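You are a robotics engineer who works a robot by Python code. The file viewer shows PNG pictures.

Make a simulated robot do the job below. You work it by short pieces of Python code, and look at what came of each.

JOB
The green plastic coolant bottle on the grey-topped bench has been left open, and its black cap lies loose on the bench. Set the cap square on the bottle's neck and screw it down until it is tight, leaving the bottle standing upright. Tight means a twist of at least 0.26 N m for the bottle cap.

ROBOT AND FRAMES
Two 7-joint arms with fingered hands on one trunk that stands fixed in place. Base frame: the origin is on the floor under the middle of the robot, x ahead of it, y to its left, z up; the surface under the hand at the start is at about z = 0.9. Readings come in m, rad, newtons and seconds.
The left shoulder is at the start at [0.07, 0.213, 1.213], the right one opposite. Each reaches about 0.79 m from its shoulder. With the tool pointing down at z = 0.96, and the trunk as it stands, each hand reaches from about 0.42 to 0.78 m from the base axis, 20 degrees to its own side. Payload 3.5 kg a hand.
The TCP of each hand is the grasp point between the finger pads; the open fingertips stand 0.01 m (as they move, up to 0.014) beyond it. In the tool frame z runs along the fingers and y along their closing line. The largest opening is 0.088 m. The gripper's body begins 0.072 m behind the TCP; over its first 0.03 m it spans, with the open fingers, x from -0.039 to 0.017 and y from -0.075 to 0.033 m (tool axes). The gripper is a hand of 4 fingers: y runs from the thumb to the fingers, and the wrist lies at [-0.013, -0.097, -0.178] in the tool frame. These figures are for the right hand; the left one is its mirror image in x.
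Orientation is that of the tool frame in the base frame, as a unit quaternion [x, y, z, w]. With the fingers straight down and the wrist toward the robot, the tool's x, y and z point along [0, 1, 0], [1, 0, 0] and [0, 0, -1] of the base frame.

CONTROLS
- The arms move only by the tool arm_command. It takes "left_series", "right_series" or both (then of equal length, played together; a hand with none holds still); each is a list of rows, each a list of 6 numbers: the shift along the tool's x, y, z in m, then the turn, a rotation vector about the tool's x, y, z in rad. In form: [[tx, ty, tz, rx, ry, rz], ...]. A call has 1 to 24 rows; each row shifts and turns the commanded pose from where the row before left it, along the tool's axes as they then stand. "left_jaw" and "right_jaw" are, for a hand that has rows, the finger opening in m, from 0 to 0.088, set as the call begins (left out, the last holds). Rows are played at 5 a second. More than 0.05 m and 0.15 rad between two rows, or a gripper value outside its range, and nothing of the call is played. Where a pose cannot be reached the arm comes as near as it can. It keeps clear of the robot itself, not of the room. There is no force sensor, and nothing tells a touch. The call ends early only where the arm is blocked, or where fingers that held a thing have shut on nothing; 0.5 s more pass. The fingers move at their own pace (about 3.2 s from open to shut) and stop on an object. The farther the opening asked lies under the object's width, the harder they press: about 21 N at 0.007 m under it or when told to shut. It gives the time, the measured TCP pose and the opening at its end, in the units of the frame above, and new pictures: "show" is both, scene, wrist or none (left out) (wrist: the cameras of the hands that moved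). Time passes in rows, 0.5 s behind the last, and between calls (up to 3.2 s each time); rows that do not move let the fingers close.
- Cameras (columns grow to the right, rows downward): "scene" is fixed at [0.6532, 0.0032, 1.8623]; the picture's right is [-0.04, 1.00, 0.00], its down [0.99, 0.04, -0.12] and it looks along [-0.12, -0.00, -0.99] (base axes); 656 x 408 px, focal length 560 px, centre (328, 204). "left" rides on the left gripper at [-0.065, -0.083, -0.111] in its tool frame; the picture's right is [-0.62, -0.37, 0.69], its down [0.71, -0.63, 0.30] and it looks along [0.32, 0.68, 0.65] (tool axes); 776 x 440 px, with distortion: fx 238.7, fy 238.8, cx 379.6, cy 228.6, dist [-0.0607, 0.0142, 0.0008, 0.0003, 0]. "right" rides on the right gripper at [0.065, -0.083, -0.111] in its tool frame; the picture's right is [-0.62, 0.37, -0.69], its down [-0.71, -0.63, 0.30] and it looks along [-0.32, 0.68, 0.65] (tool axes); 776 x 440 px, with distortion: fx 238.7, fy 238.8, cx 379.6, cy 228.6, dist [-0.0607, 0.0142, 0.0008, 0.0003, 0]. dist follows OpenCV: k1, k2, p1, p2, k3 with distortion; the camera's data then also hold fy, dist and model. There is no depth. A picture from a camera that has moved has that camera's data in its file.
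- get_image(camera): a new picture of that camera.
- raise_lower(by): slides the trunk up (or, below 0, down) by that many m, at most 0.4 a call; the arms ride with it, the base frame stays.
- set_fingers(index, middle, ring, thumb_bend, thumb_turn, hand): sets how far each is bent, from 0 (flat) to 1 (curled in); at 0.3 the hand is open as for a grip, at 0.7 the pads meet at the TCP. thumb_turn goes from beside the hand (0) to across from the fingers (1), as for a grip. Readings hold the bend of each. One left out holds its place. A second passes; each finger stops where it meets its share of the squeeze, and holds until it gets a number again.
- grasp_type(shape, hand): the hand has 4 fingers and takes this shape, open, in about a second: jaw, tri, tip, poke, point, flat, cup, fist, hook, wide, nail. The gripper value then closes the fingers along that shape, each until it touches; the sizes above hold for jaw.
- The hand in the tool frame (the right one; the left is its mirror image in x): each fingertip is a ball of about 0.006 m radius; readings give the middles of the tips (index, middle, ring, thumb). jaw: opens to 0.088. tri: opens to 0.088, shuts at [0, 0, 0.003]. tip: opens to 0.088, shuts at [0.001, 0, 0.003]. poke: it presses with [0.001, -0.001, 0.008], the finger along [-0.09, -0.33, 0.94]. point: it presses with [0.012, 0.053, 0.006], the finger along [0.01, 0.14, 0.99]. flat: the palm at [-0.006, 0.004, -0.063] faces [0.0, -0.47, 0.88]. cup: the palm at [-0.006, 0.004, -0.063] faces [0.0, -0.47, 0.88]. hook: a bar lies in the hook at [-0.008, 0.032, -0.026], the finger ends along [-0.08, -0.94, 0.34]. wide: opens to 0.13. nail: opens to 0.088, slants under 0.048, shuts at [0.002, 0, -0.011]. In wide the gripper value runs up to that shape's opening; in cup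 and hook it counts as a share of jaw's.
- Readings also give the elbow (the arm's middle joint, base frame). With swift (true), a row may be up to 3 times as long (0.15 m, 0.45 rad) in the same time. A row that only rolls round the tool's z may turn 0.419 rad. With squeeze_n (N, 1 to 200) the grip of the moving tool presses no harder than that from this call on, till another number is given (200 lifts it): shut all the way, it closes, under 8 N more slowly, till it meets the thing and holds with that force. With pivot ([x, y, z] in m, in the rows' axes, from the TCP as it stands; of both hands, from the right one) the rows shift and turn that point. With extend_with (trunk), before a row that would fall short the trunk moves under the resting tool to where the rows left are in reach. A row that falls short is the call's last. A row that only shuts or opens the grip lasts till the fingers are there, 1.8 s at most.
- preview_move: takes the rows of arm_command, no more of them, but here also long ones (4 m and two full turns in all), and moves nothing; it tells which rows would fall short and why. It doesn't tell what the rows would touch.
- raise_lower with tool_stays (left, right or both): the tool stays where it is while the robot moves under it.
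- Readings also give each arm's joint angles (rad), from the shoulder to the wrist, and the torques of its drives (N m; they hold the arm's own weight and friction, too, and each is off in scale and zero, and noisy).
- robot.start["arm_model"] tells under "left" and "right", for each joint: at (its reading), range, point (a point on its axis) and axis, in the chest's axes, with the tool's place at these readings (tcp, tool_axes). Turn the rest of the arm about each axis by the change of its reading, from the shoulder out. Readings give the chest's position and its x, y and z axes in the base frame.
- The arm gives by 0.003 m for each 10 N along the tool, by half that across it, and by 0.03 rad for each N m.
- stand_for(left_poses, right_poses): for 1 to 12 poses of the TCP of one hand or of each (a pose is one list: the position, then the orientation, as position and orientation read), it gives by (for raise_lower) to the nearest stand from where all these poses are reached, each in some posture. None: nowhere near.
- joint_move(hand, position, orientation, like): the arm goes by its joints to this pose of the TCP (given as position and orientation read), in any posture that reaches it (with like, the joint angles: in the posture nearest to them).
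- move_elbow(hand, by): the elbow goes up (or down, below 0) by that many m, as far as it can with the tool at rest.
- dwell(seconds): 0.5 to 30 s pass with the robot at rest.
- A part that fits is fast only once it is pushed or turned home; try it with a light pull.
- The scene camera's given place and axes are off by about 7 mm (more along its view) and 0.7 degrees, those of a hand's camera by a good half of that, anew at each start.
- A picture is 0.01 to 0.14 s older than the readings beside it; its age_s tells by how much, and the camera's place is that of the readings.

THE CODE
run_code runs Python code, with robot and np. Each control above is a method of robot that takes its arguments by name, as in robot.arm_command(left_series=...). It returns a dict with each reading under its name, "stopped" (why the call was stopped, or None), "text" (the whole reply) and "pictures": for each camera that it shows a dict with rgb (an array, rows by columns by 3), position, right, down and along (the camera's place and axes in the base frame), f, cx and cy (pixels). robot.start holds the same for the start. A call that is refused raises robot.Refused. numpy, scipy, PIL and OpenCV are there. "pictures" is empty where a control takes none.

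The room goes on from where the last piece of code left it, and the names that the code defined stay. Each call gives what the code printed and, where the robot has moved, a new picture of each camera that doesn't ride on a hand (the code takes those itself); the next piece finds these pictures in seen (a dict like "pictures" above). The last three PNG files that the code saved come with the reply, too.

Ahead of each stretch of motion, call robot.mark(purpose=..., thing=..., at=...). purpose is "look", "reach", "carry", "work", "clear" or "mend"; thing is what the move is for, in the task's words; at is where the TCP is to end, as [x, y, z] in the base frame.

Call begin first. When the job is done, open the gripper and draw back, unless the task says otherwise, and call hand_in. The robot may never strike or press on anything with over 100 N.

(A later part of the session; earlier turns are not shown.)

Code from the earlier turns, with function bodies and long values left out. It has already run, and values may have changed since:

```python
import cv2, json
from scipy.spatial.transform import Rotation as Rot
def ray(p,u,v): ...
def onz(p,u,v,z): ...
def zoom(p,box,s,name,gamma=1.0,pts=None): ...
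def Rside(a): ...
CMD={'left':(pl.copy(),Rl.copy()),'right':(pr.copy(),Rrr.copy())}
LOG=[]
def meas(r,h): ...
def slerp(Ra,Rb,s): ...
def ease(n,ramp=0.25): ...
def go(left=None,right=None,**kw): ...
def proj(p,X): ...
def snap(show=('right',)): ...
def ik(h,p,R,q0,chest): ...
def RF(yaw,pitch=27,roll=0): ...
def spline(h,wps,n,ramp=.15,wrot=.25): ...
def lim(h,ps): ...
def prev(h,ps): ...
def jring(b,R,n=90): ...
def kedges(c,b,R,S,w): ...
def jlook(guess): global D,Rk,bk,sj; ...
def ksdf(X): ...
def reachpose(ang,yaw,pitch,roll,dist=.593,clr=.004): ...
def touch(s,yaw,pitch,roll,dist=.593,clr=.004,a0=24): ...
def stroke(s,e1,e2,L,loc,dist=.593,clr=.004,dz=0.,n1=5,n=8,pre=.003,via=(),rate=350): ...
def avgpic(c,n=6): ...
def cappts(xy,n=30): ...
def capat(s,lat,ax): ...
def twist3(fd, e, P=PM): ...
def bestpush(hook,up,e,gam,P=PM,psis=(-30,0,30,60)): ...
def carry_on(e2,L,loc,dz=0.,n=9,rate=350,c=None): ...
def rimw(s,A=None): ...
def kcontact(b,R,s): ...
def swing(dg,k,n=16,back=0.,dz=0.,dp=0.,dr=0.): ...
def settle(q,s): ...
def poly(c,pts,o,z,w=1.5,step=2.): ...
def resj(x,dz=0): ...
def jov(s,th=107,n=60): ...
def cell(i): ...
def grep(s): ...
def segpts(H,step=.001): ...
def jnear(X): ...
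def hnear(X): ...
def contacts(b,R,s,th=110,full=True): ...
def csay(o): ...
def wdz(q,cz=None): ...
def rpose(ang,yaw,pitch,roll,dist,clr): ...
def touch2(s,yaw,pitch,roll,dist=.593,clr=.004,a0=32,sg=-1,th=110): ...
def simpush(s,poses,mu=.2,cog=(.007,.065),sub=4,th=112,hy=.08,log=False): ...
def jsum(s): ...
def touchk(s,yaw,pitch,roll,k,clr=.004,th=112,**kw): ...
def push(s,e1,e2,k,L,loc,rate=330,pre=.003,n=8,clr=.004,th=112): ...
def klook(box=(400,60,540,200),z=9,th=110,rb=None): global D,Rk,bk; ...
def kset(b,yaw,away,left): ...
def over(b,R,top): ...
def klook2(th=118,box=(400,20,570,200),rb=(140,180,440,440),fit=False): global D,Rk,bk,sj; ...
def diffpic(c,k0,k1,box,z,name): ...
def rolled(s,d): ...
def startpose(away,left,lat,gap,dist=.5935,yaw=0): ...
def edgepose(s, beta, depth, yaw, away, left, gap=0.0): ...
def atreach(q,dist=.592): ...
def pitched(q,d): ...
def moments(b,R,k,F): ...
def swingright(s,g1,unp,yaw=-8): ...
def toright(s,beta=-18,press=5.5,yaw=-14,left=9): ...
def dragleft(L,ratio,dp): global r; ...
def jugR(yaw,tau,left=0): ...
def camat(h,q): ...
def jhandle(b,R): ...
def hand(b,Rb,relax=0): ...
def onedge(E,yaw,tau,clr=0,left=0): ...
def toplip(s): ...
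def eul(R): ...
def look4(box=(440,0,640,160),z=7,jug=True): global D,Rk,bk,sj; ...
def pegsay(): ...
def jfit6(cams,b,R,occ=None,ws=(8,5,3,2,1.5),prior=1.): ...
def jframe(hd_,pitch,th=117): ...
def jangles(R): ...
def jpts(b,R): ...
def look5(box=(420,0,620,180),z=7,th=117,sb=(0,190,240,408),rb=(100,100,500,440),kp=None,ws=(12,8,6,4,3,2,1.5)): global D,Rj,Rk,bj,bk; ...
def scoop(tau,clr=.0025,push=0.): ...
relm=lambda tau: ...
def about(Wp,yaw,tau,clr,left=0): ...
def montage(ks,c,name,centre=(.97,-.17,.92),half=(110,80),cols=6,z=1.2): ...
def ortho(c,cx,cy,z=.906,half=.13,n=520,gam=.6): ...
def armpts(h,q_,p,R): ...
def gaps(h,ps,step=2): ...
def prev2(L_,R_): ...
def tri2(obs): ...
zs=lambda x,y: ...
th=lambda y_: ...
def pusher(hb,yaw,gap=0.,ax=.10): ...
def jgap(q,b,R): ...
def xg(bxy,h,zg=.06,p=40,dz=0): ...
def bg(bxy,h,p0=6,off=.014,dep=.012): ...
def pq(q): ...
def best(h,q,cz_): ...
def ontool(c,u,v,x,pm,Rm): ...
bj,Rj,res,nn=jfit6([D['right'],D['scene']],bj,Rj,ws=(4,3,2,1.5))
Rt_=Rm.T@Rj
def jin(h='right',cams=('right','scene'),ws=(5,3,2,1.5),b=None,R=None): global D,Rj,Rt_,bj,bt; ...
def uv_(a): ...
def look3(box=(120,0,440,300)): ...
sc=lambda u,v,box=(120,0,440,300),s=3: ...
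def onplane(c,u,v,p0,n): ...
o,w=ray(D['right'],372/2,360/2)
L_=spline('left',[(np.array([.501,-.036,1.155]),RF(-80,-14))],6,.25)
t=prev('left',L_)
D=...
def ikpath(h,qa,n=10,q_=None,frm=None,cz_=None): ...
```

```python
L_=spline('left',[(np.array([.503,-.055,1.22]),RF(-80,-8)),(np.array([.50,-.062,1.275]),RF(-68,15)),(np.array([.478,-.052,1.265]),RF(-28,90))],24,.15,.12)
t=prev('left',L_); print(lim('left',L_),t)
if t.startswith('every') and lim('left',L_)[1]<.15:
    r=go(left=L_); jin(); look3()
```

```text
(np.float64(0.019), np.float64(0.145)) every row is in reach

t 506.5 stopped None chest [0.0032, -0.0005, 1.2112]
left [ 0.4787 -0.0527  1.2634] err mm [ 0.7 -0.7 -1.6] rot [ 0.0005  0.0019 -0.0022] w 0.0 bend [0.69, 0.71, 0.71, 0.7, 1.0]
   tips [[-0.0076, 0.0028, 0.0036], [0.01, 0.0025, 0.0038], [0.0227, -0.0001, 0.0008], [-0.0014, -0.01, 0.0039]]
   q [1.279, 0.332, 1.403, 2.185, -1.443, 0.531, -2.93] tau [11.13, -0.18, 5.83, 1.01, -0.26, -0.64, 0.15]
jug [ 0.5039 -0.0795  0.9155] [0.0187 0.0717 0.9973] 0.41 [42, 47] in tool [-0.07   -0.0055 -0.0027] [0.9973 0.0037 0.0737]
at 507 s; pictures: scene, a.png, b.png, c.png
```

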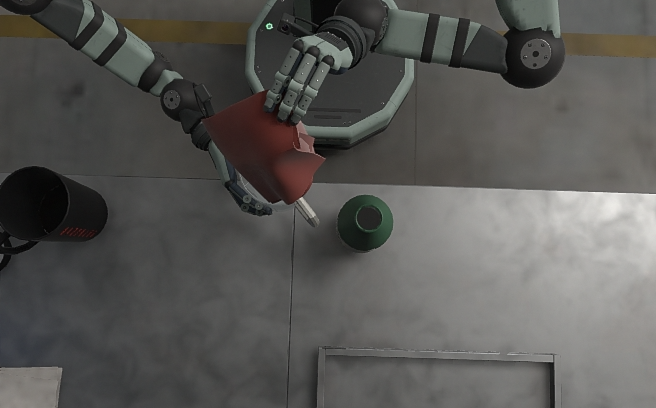

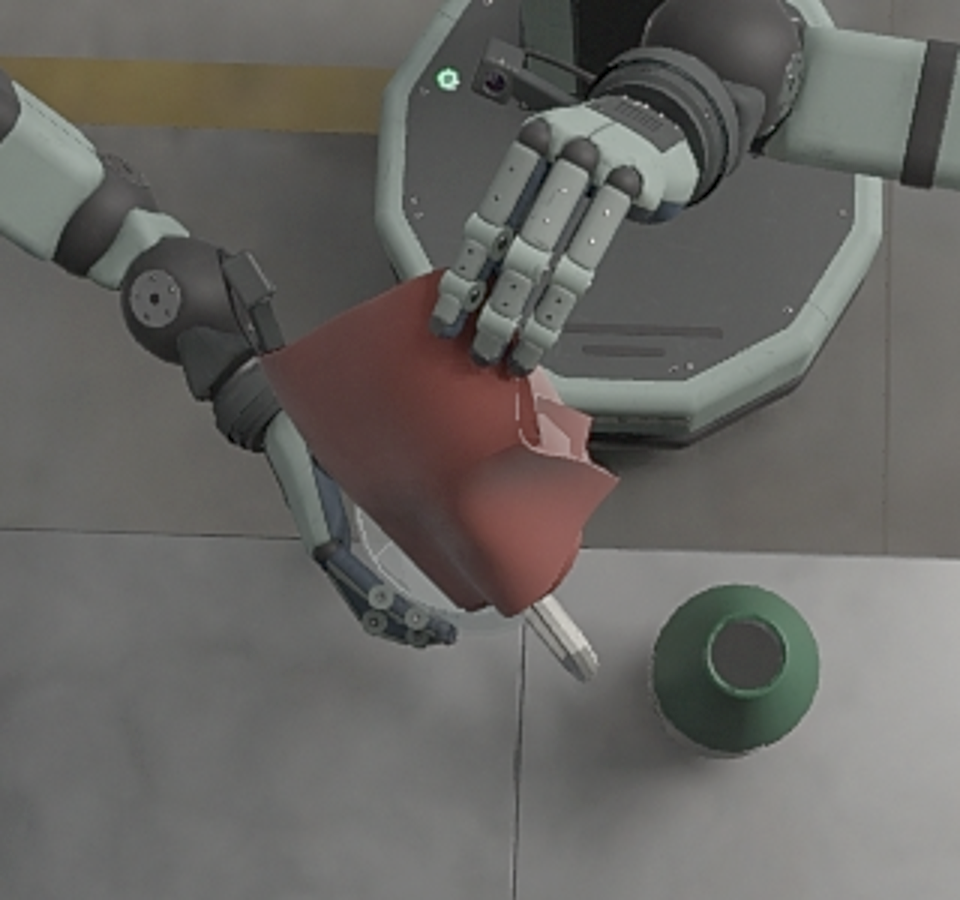

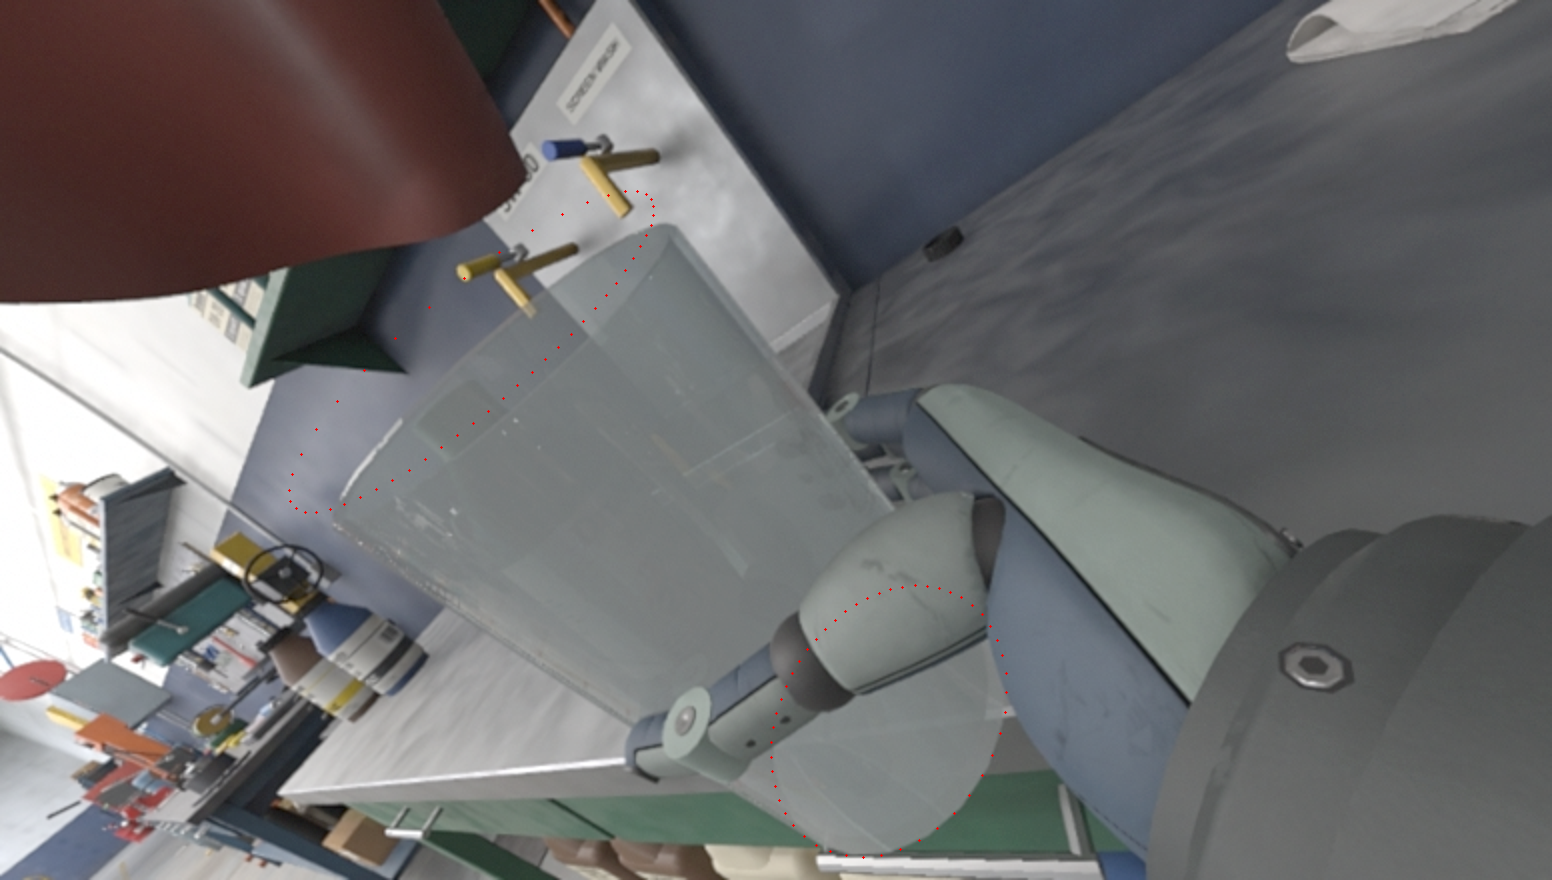

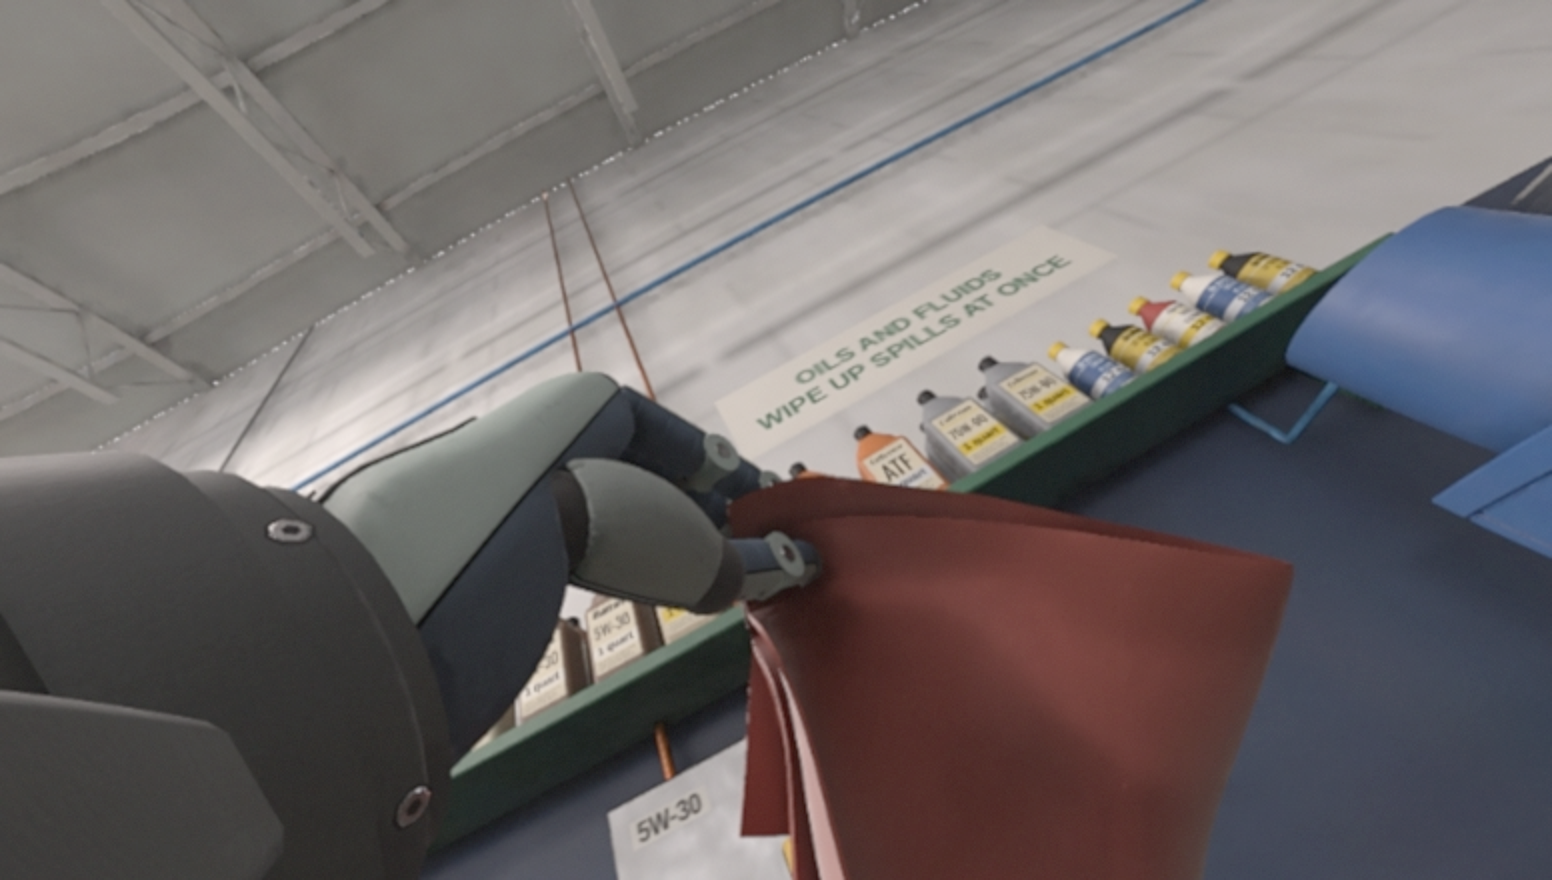

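```python
bt=np.array([-.0775,-.0035,.001]); pm,Rm=meas(LOG[-1],'right'); bj=pm+Rm@bt
cc,_=tri2([(D['left'],(1292/2,567/2)),(D['scene'],sc(260,358))]); print('closed corner',cc,_)
pl,Rl=meas(LOG[-1],'left'); print(cc-pl,(cc-pl)@Rl,np.linalg.norm(cc-pl))
print('S2?',tri2([(D['right'],(440/2,238/2)),(D['scene'],sc(470,608))]),tri2([(D['right'],(522/2,175/2)),(D['scene'],sc(510,612))]),tri2([(D['right'],(522/2,175/2)),(D['scene'],sc(470,608))]))
print('open corner',tri2([(D['left'],(742/2,835/2)),(D['scene'],sc(592,420))]))
p_=avgpic('scene') if False else D['scene']
zoom(D['scene'],(190,70,350,220),7,'a.png',0.6)
```

```text
closed corner [ 0.4699 -0.1485  1.1845] [np.float64(1.1), np.float64(1.1)]
[-0.0088 -0.0958 -0.0789] [-0.0886 -0.0789  0.0376] 0.12441981353466174
S2? (array([ 0.5558, -0.0519,  1.1206]), [np.float64(13.0), np.float64(13.0)]) (array([ 0.5726, -0.0526,  1.1246]), [np.float64(11.4), np.float64(11.4)]) (array([ 0.567 , -0.0648,  1.1205]), [np.float64(4.2), np.float64(4.2)])
open corner (array([ 0.4948, -0.0074,  1.1977]), [np.float64(0.9), np.float64(0.9)])
at 507 s; pictures: a.png
```

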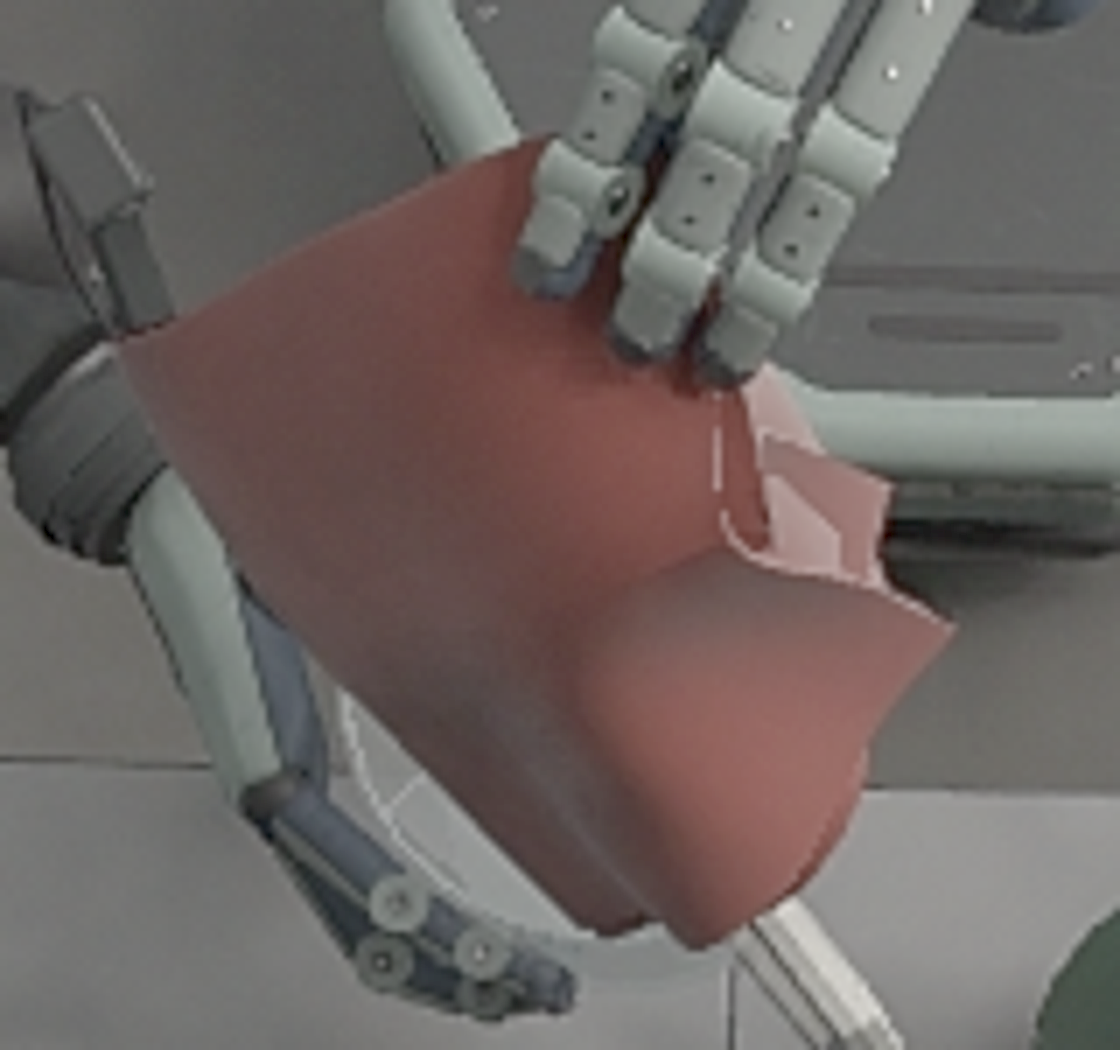

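```python
L_=spline('left',[(np.array([.505,-.062,1.262]),RF(-40,45))],10,.25)
t=prev('left',L_); print(lim('left',L_),t)
if t.startswith('every') and lim('left',L_)[1]<.15:
    r=go(left=L_); D=snap(()); look3()
```

```text
(np.float64(0.004), np.float64(0.108)) every row is in reach

t 512.0 stopped None chest [0.0033, -0.0003, 1.2113]
left [ 0.5056 -0.0625  1.2619] err mm [ 0.6 -0.5 -0.1] rot [-0.0024 -0.0024  0.0041] w 0.0 bend [0.69, 0.71, 0.72, 0.7, 1.0]
   tips [[-0.0076, 0.0028, 0.0036], [0.01, 0.0025, 0.0038], [0.0227, -0.0001, 0.0008], [-0.0014, -0.01, 0.0039]]
   q [1.908, 0.574, 1.763, 2.094, 0.742, 0.642, -0.894] tau [11.03, -0.68, 6.62, -2.65, -1.03, 0.56, 0.16]
at 512 s; pictures: scene, a.png, b.png, c.png
```

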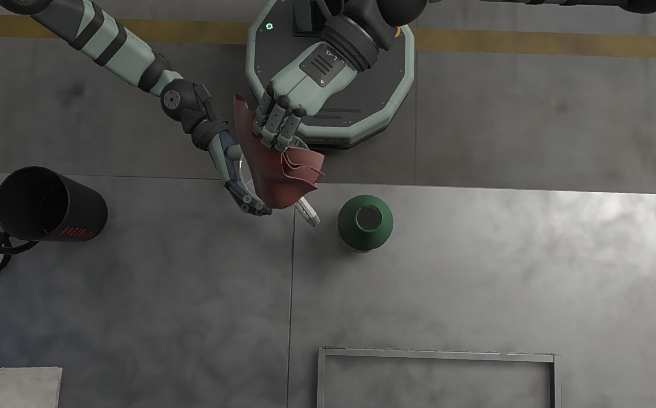

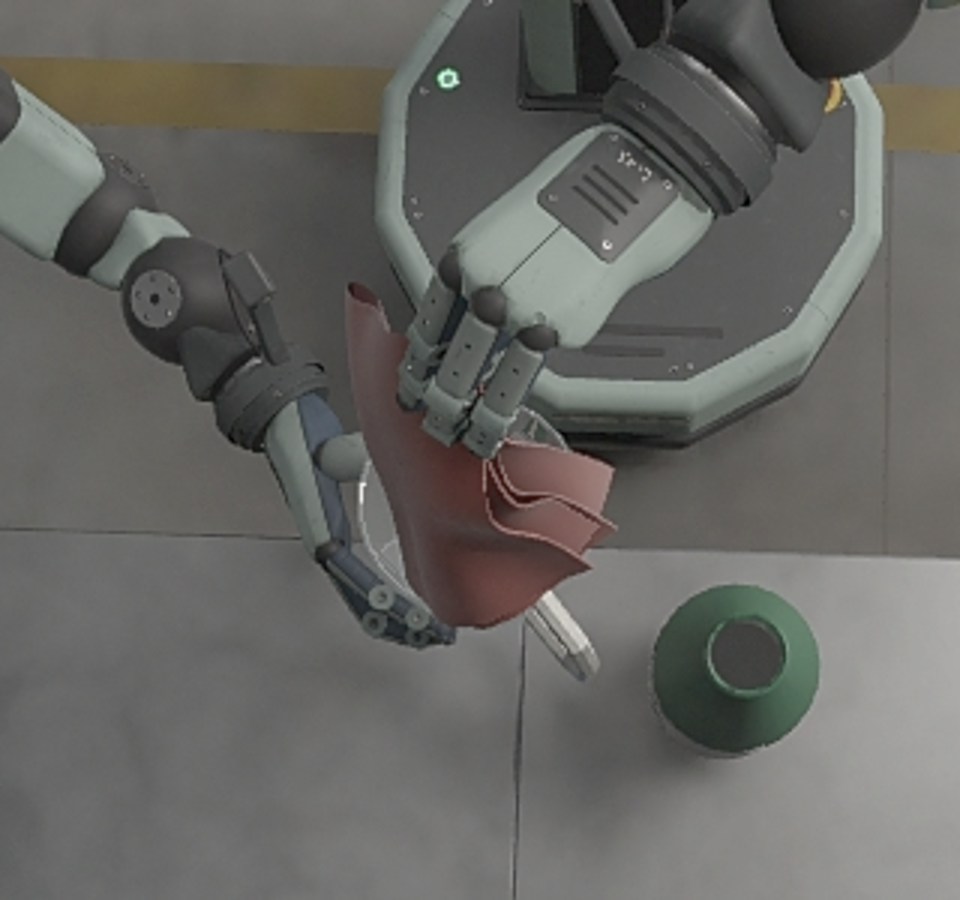

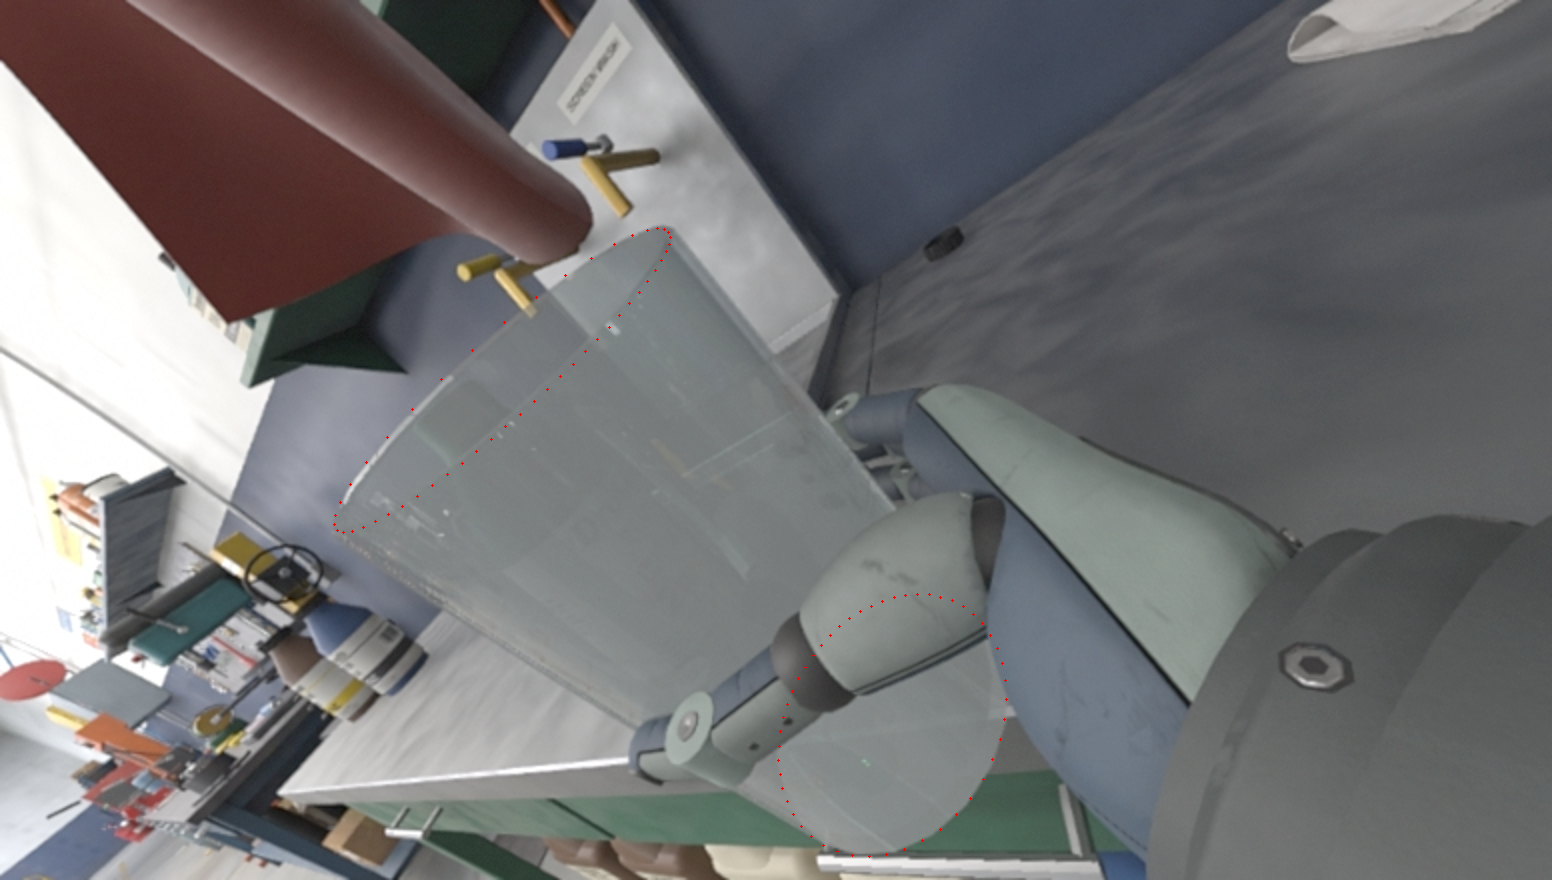

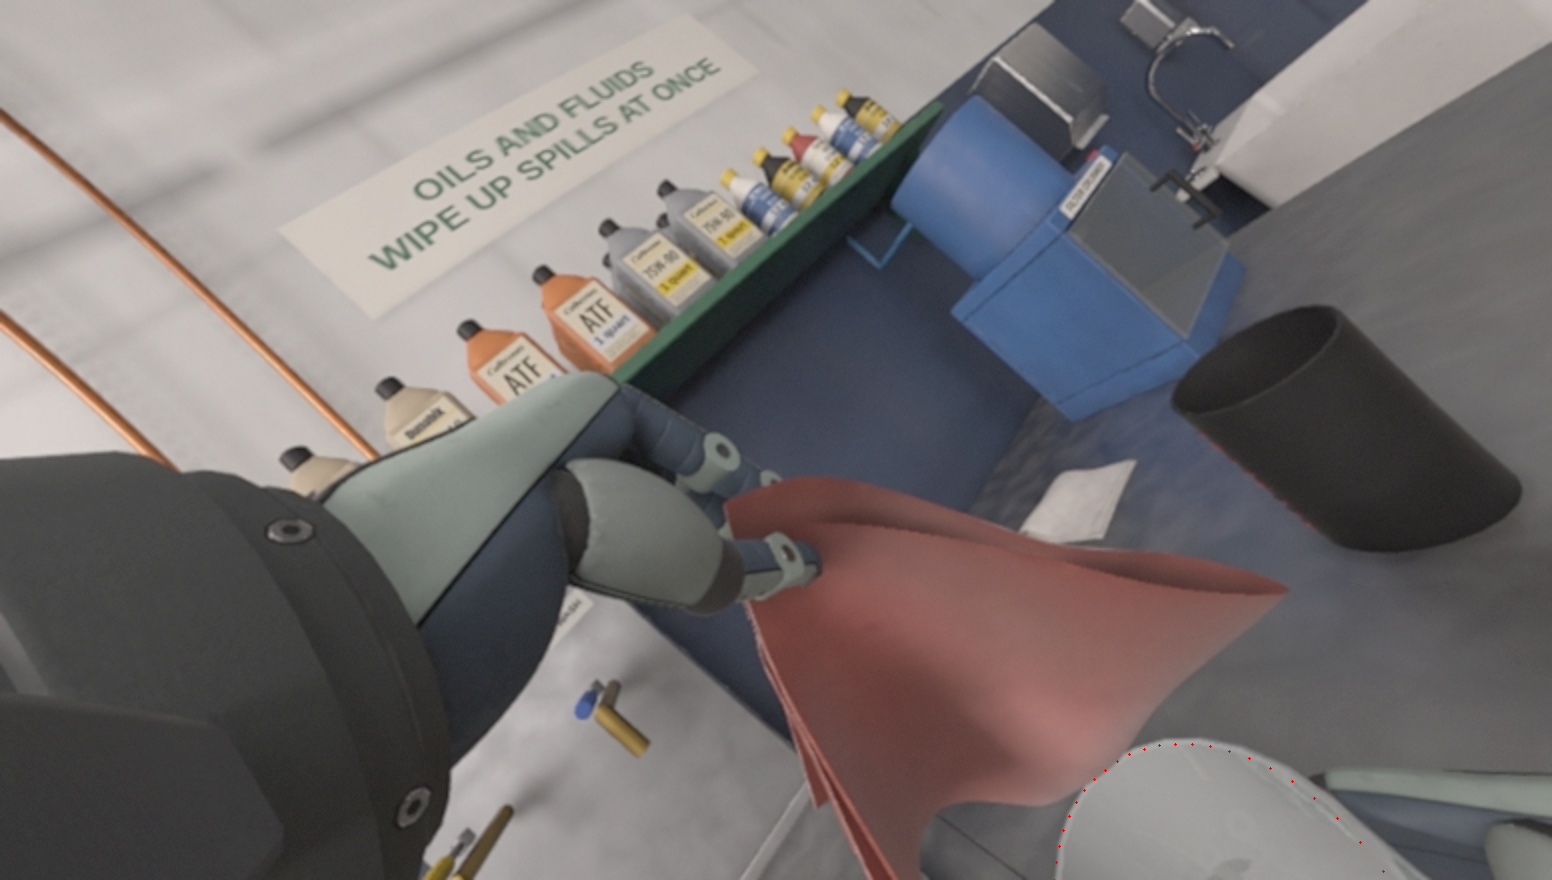

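```python
h2=lambda u,v:(u/2,v/2)
print('mouth',bj+.16*Rj[:,2])
print('C',tri2([(D['left'],h2(1287,590)),(D['scene'],sc(355,284))]))
print('open inner',tri2([(D['right'],h2(228,321)),(D['scene'],sc(613,467))]))
print('open outer',tri2([(D['left'],h2(818,807)),(D['scene'],sc(591,568))]))
print('S2',tri2([(D['right'],h2(545,263)),(D['left'],h2(1050,803))]),tri2([(D['right'],h2(590,220)),(D['scene'],sc(415,590))]))
print('notch',tri2([(D['right'],h2(455,233)),(D['left'],h2(945,808))]))
for z in (1.09,1.12,1.15): print(z,onz(D['scene'],*sc(470,628),z))
```

```text
mouth [ 0.5095 -0.0648  1.0675]
C (array([ 0.432 , -0.1134,  1.1693]), [np.float64(1.2), np.float64(1.2)])
open inner (array([0.5019, 0.0004, 1.1366]), [np.float64(0.3), np.float64(0.3)])
open outer (array([ 0.5528, -0.0061,  1.1762]), [np.float64(0.7), np.float64(0.7)])
S2 (array([ 0.5487, -0.0661,  1.0921]), [np.float64(0.1), np.float64(0.1)]) (array([ 0.553 , -0.0884,  1.0911]), [np.float64(1.7), np.float64(1.7)])
notch (array([ 0.5603, -0.0368,  1.1244]), [np.float64(0.4), np.float64(0.4)])
1.09 [ 0.5705 -0.0636  1.09  ]
1.12 [ 0.5737 -0.0609  1.12  ]
1.15 [ 0.5769 -0.0583  1.15  ]
at 512 s; pictures: none, as the robot has not moved
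```

```python
SHOW=['left','right']
pl=meas(LOG[-1],'left')[0]
RP={k:np.array(v)-pl for k,v in dict(C=(.432,-.1134,1.1693),oi=(.5019,.0004,1.1366),oo=(.5528,-.0061,1.1762),S2=(.5487,-.0661,1.0921),S2b=(.553,-.0884,1.0911),no=(.5603,-.0368,1.1244),bu=(.5737,-.0609,1.12)).items()}
Tt=Rot.from_rotvec(np.radians(20)*np.cross([0,0,1],uv_(200))).as_matrix(); Rr=Tt@Rside(80); ax_=Rr@Rt_[:,2]; print('axis',ax_)
Mo=np.array([.505,-.085,1.078]); Pr=Mo-.16*ax_-Rr@bt
e1=np.cross([0,1,0],ax_); e1/=np.linalg.norm(e1); e2=np.cross(ax_,e1)
for k,v in RP.items(): print(k,np.round([v@e1,v@e2,-v@ax_],3))
Lg=-RP['S2']@ax_
tf=lambda s:RP['S2b']+(RP['C']-RP['S2b'])*s/((RP['C']-RP['S2b'])@ax_)
Q=np.array([[v@e1,v@e2] for v in (RP['oi'],RP['S2'],RP['S2b'],RP['no'],RP['bu'],tf(.06),(RP['no']+RP['oo'])/2)],np.float32)
(cu,cv_),rr_=cv2.minEnclosingCircle(Q*1000); cu/=1000; cv_/=1000; print(cu,cv_,rr_,Lg)
pin=lambda s,cu,cv_:Mo+(Lg-s)*ax_-cu*e1-cv_*e2
L_=spline('left',[(pin(-.015,cu+.012,cv_),RF(-40,45))],6,.3); R_=spline('right',[(Pr,Rr)],6,.3)
L_+=[(pin(-.015+.075*s,cu+.012*(1-s),cv_),RF(-40,45)) for s in ease(9,.25)]; R_+=[R_[-1]]*9
print(L_[5][0],L_[-1][0],Pr,jring(Pr+Rr@bt,Rr@Rt_)[:,2].min(),gaps('right',R_)); t=prev2(L_,R_); print(t[:100])
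if t.startswith('every'):
    r=go(left=L_,right=R_); D=snap(()); pm,Rm=meas(r,'right'); bj,Rj=pm+Rm@bt,Rm@Rt_; look3()
```

```text
axis [-0.3063 -0.0456  0.9508]
C [-0.098 -0.054  0.063]
oi [-0.042  0.057  0.121]
oo [0.019 0.052 0.099]
S2 [-0.011 -0.012  0.174]
S2b [-0.007 -0.034  0.176]
no [0.01  0.019 0.149]
bu [ 0.021 -0.006  0.156]
-0.030469804763793944 0.003932901620864868 54.73185729980469 0.17449027921124244
[ 0.4646 -0.0976  1.2637] [ 0.499  -0.0941  1.196 ] [ 0.5322 -0.0884  0.9996] 0.9111557152902605 ('bottle 0.133 black 0.146 table 0.022 ikerr -0.000', array([ 1.1 ,  0.71,  0.98,  1.47, -1.23, -0.11, -0.38]))
every row is in reach
left fingertips at the last pose, as now bent (base frame): [[0.497, -0.104, 1
t 515.7 stopped None chest [0.0041, 0.0001, 1.2113]
left [ 0.4998 -0.095   1.1946] err mm [ 0.8 -0.9 -1.4] rot [-0.0024 -0.0024  0.0041] w 0.0 bend [0.69, 0.71, 0.72, 0.7, 1.0]
   tips [[-0.0076, 0.0028, 0.0036], [0.01, 0.0025, 0.0038], [0.0227, -0.0001, 0.0008], [-0.0014, -0.01, 0.0039]]
   q [1.796, 0.49, 1.621, 2.124, 0.539, 0.838, -1.021] tau [10.93, 0.42, 6.86, -1.66, -1.22, 0.46, 0.08]
right [ 0.5319 -0.0886  0.9987] err mm [-0.3 -0.2 -0.9] rot [-0.0031 -0.0011  0.0011] w 0.0984 bend [0.3, 0.29, 0.3, 0.04, 0.97]
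   tips [[0.0048, 0.0522, 0.0004], [-0.0092, 0.0516, 0.0024], [-0.0229, 0.0507, 0.0], [-0.0001, -0.0571, -0.0032]]
   q [1.107, 0.703, 0.97, 1.456, -1.239, -0.113, -0.38] tau [11.6, 2.53, 5.29, 0.83, -1.51, -0.14, 0.03]
at 516 s; pictures: scene, a.png, b.png, c.png
```

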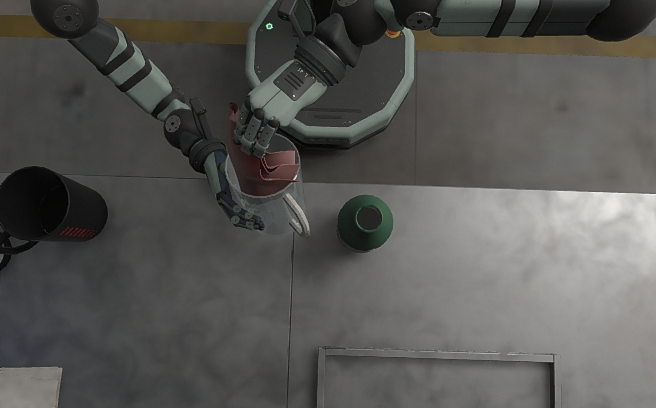

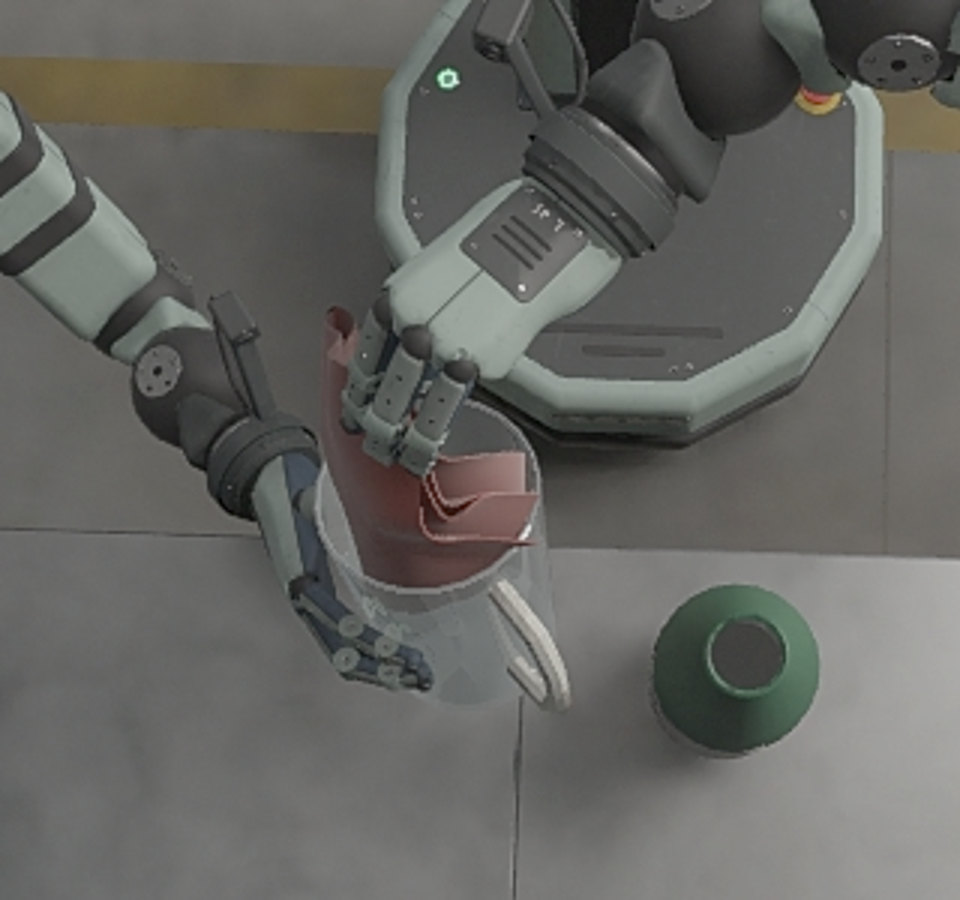

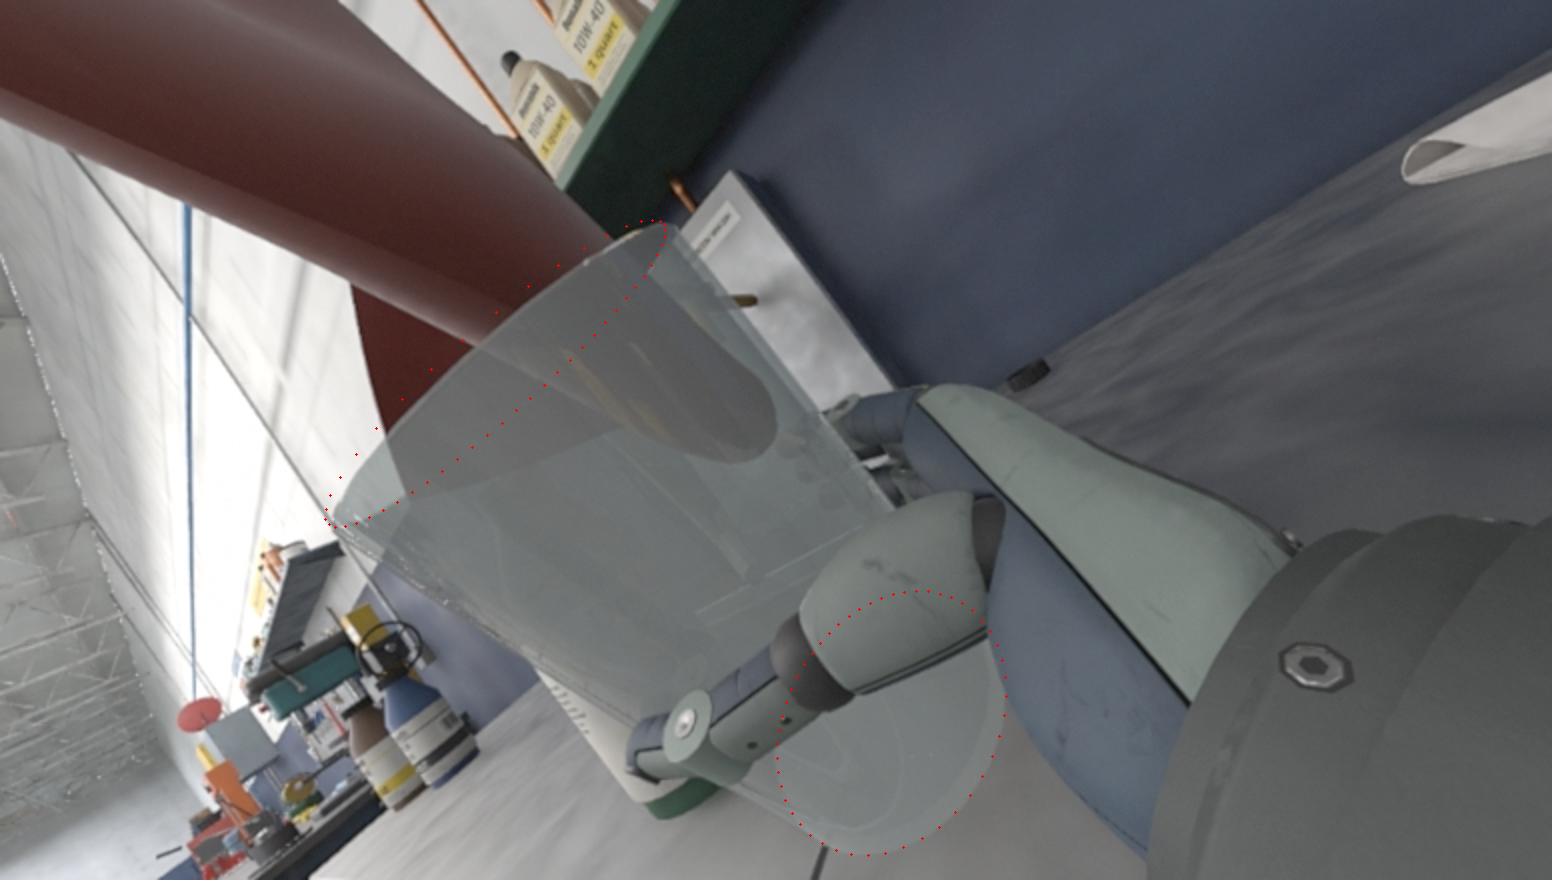

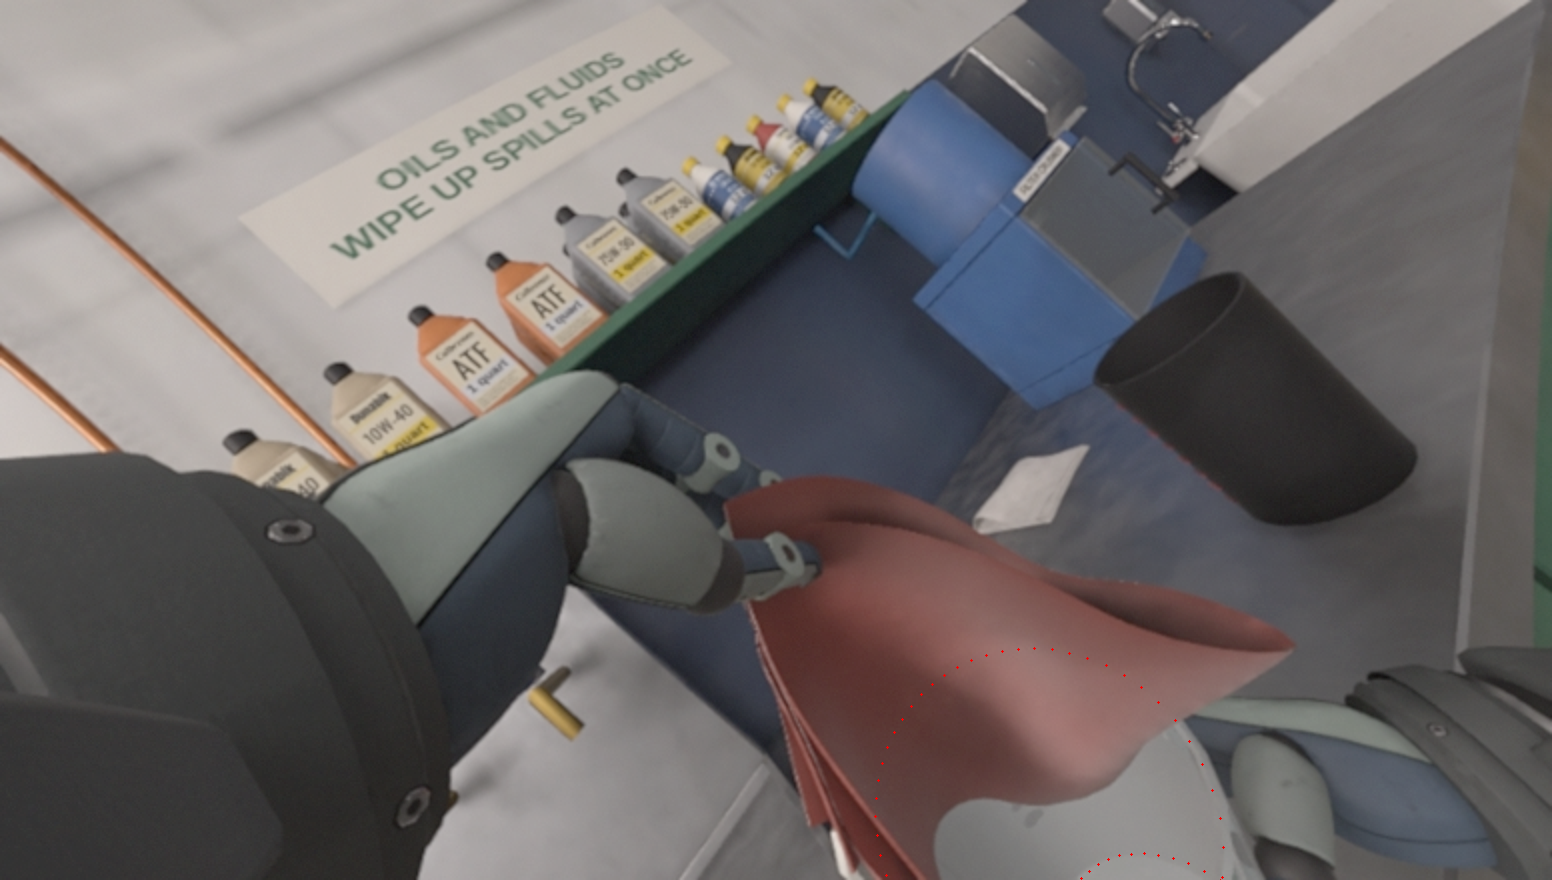

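```python
SHOW=['left']
pj=lambda u,v,h:Mo+u*e1+v*e2+h*ax_
L_=spline('left',[(pj(.048,.012,.083),RF(-48,38))],7,.25)
t=prev('left',L_); print(lim('left',L_),t)
if t.startswith('every'):
    r=go(left=L_); D=snap(()); look3()
```

```text
(np.float64(0.007), np.float64(0.035)) every row is in reach

t 517.5 stopped None chest [0.0043, -0.0007, 1.211]
left [ 0.5248 -0.0784  1.1707] err mm [-0.3 -1.6 -1.5] rot [-0.0021 -0.0014  0.0007] w 0.0 bend [0.7, 0.71, 0.72, 0.7, 1.0]
   tips [[-0.0076, 0.0028, 0.0036], [0.01, 0.0025, 0.0038], [0.0227, -0.0001, 0.0008], [-0.0014, -0.01, 0.0039]]
   q [1.749, 0.571, 1.616, 1.984, 0.476, 0.485, -1.201] tau [11.53, -0.01, 7.35, -1.83, -1.46, 0.21, 0.05]
at 518 s; pictures: scene, a.png, b.png, c.png
```

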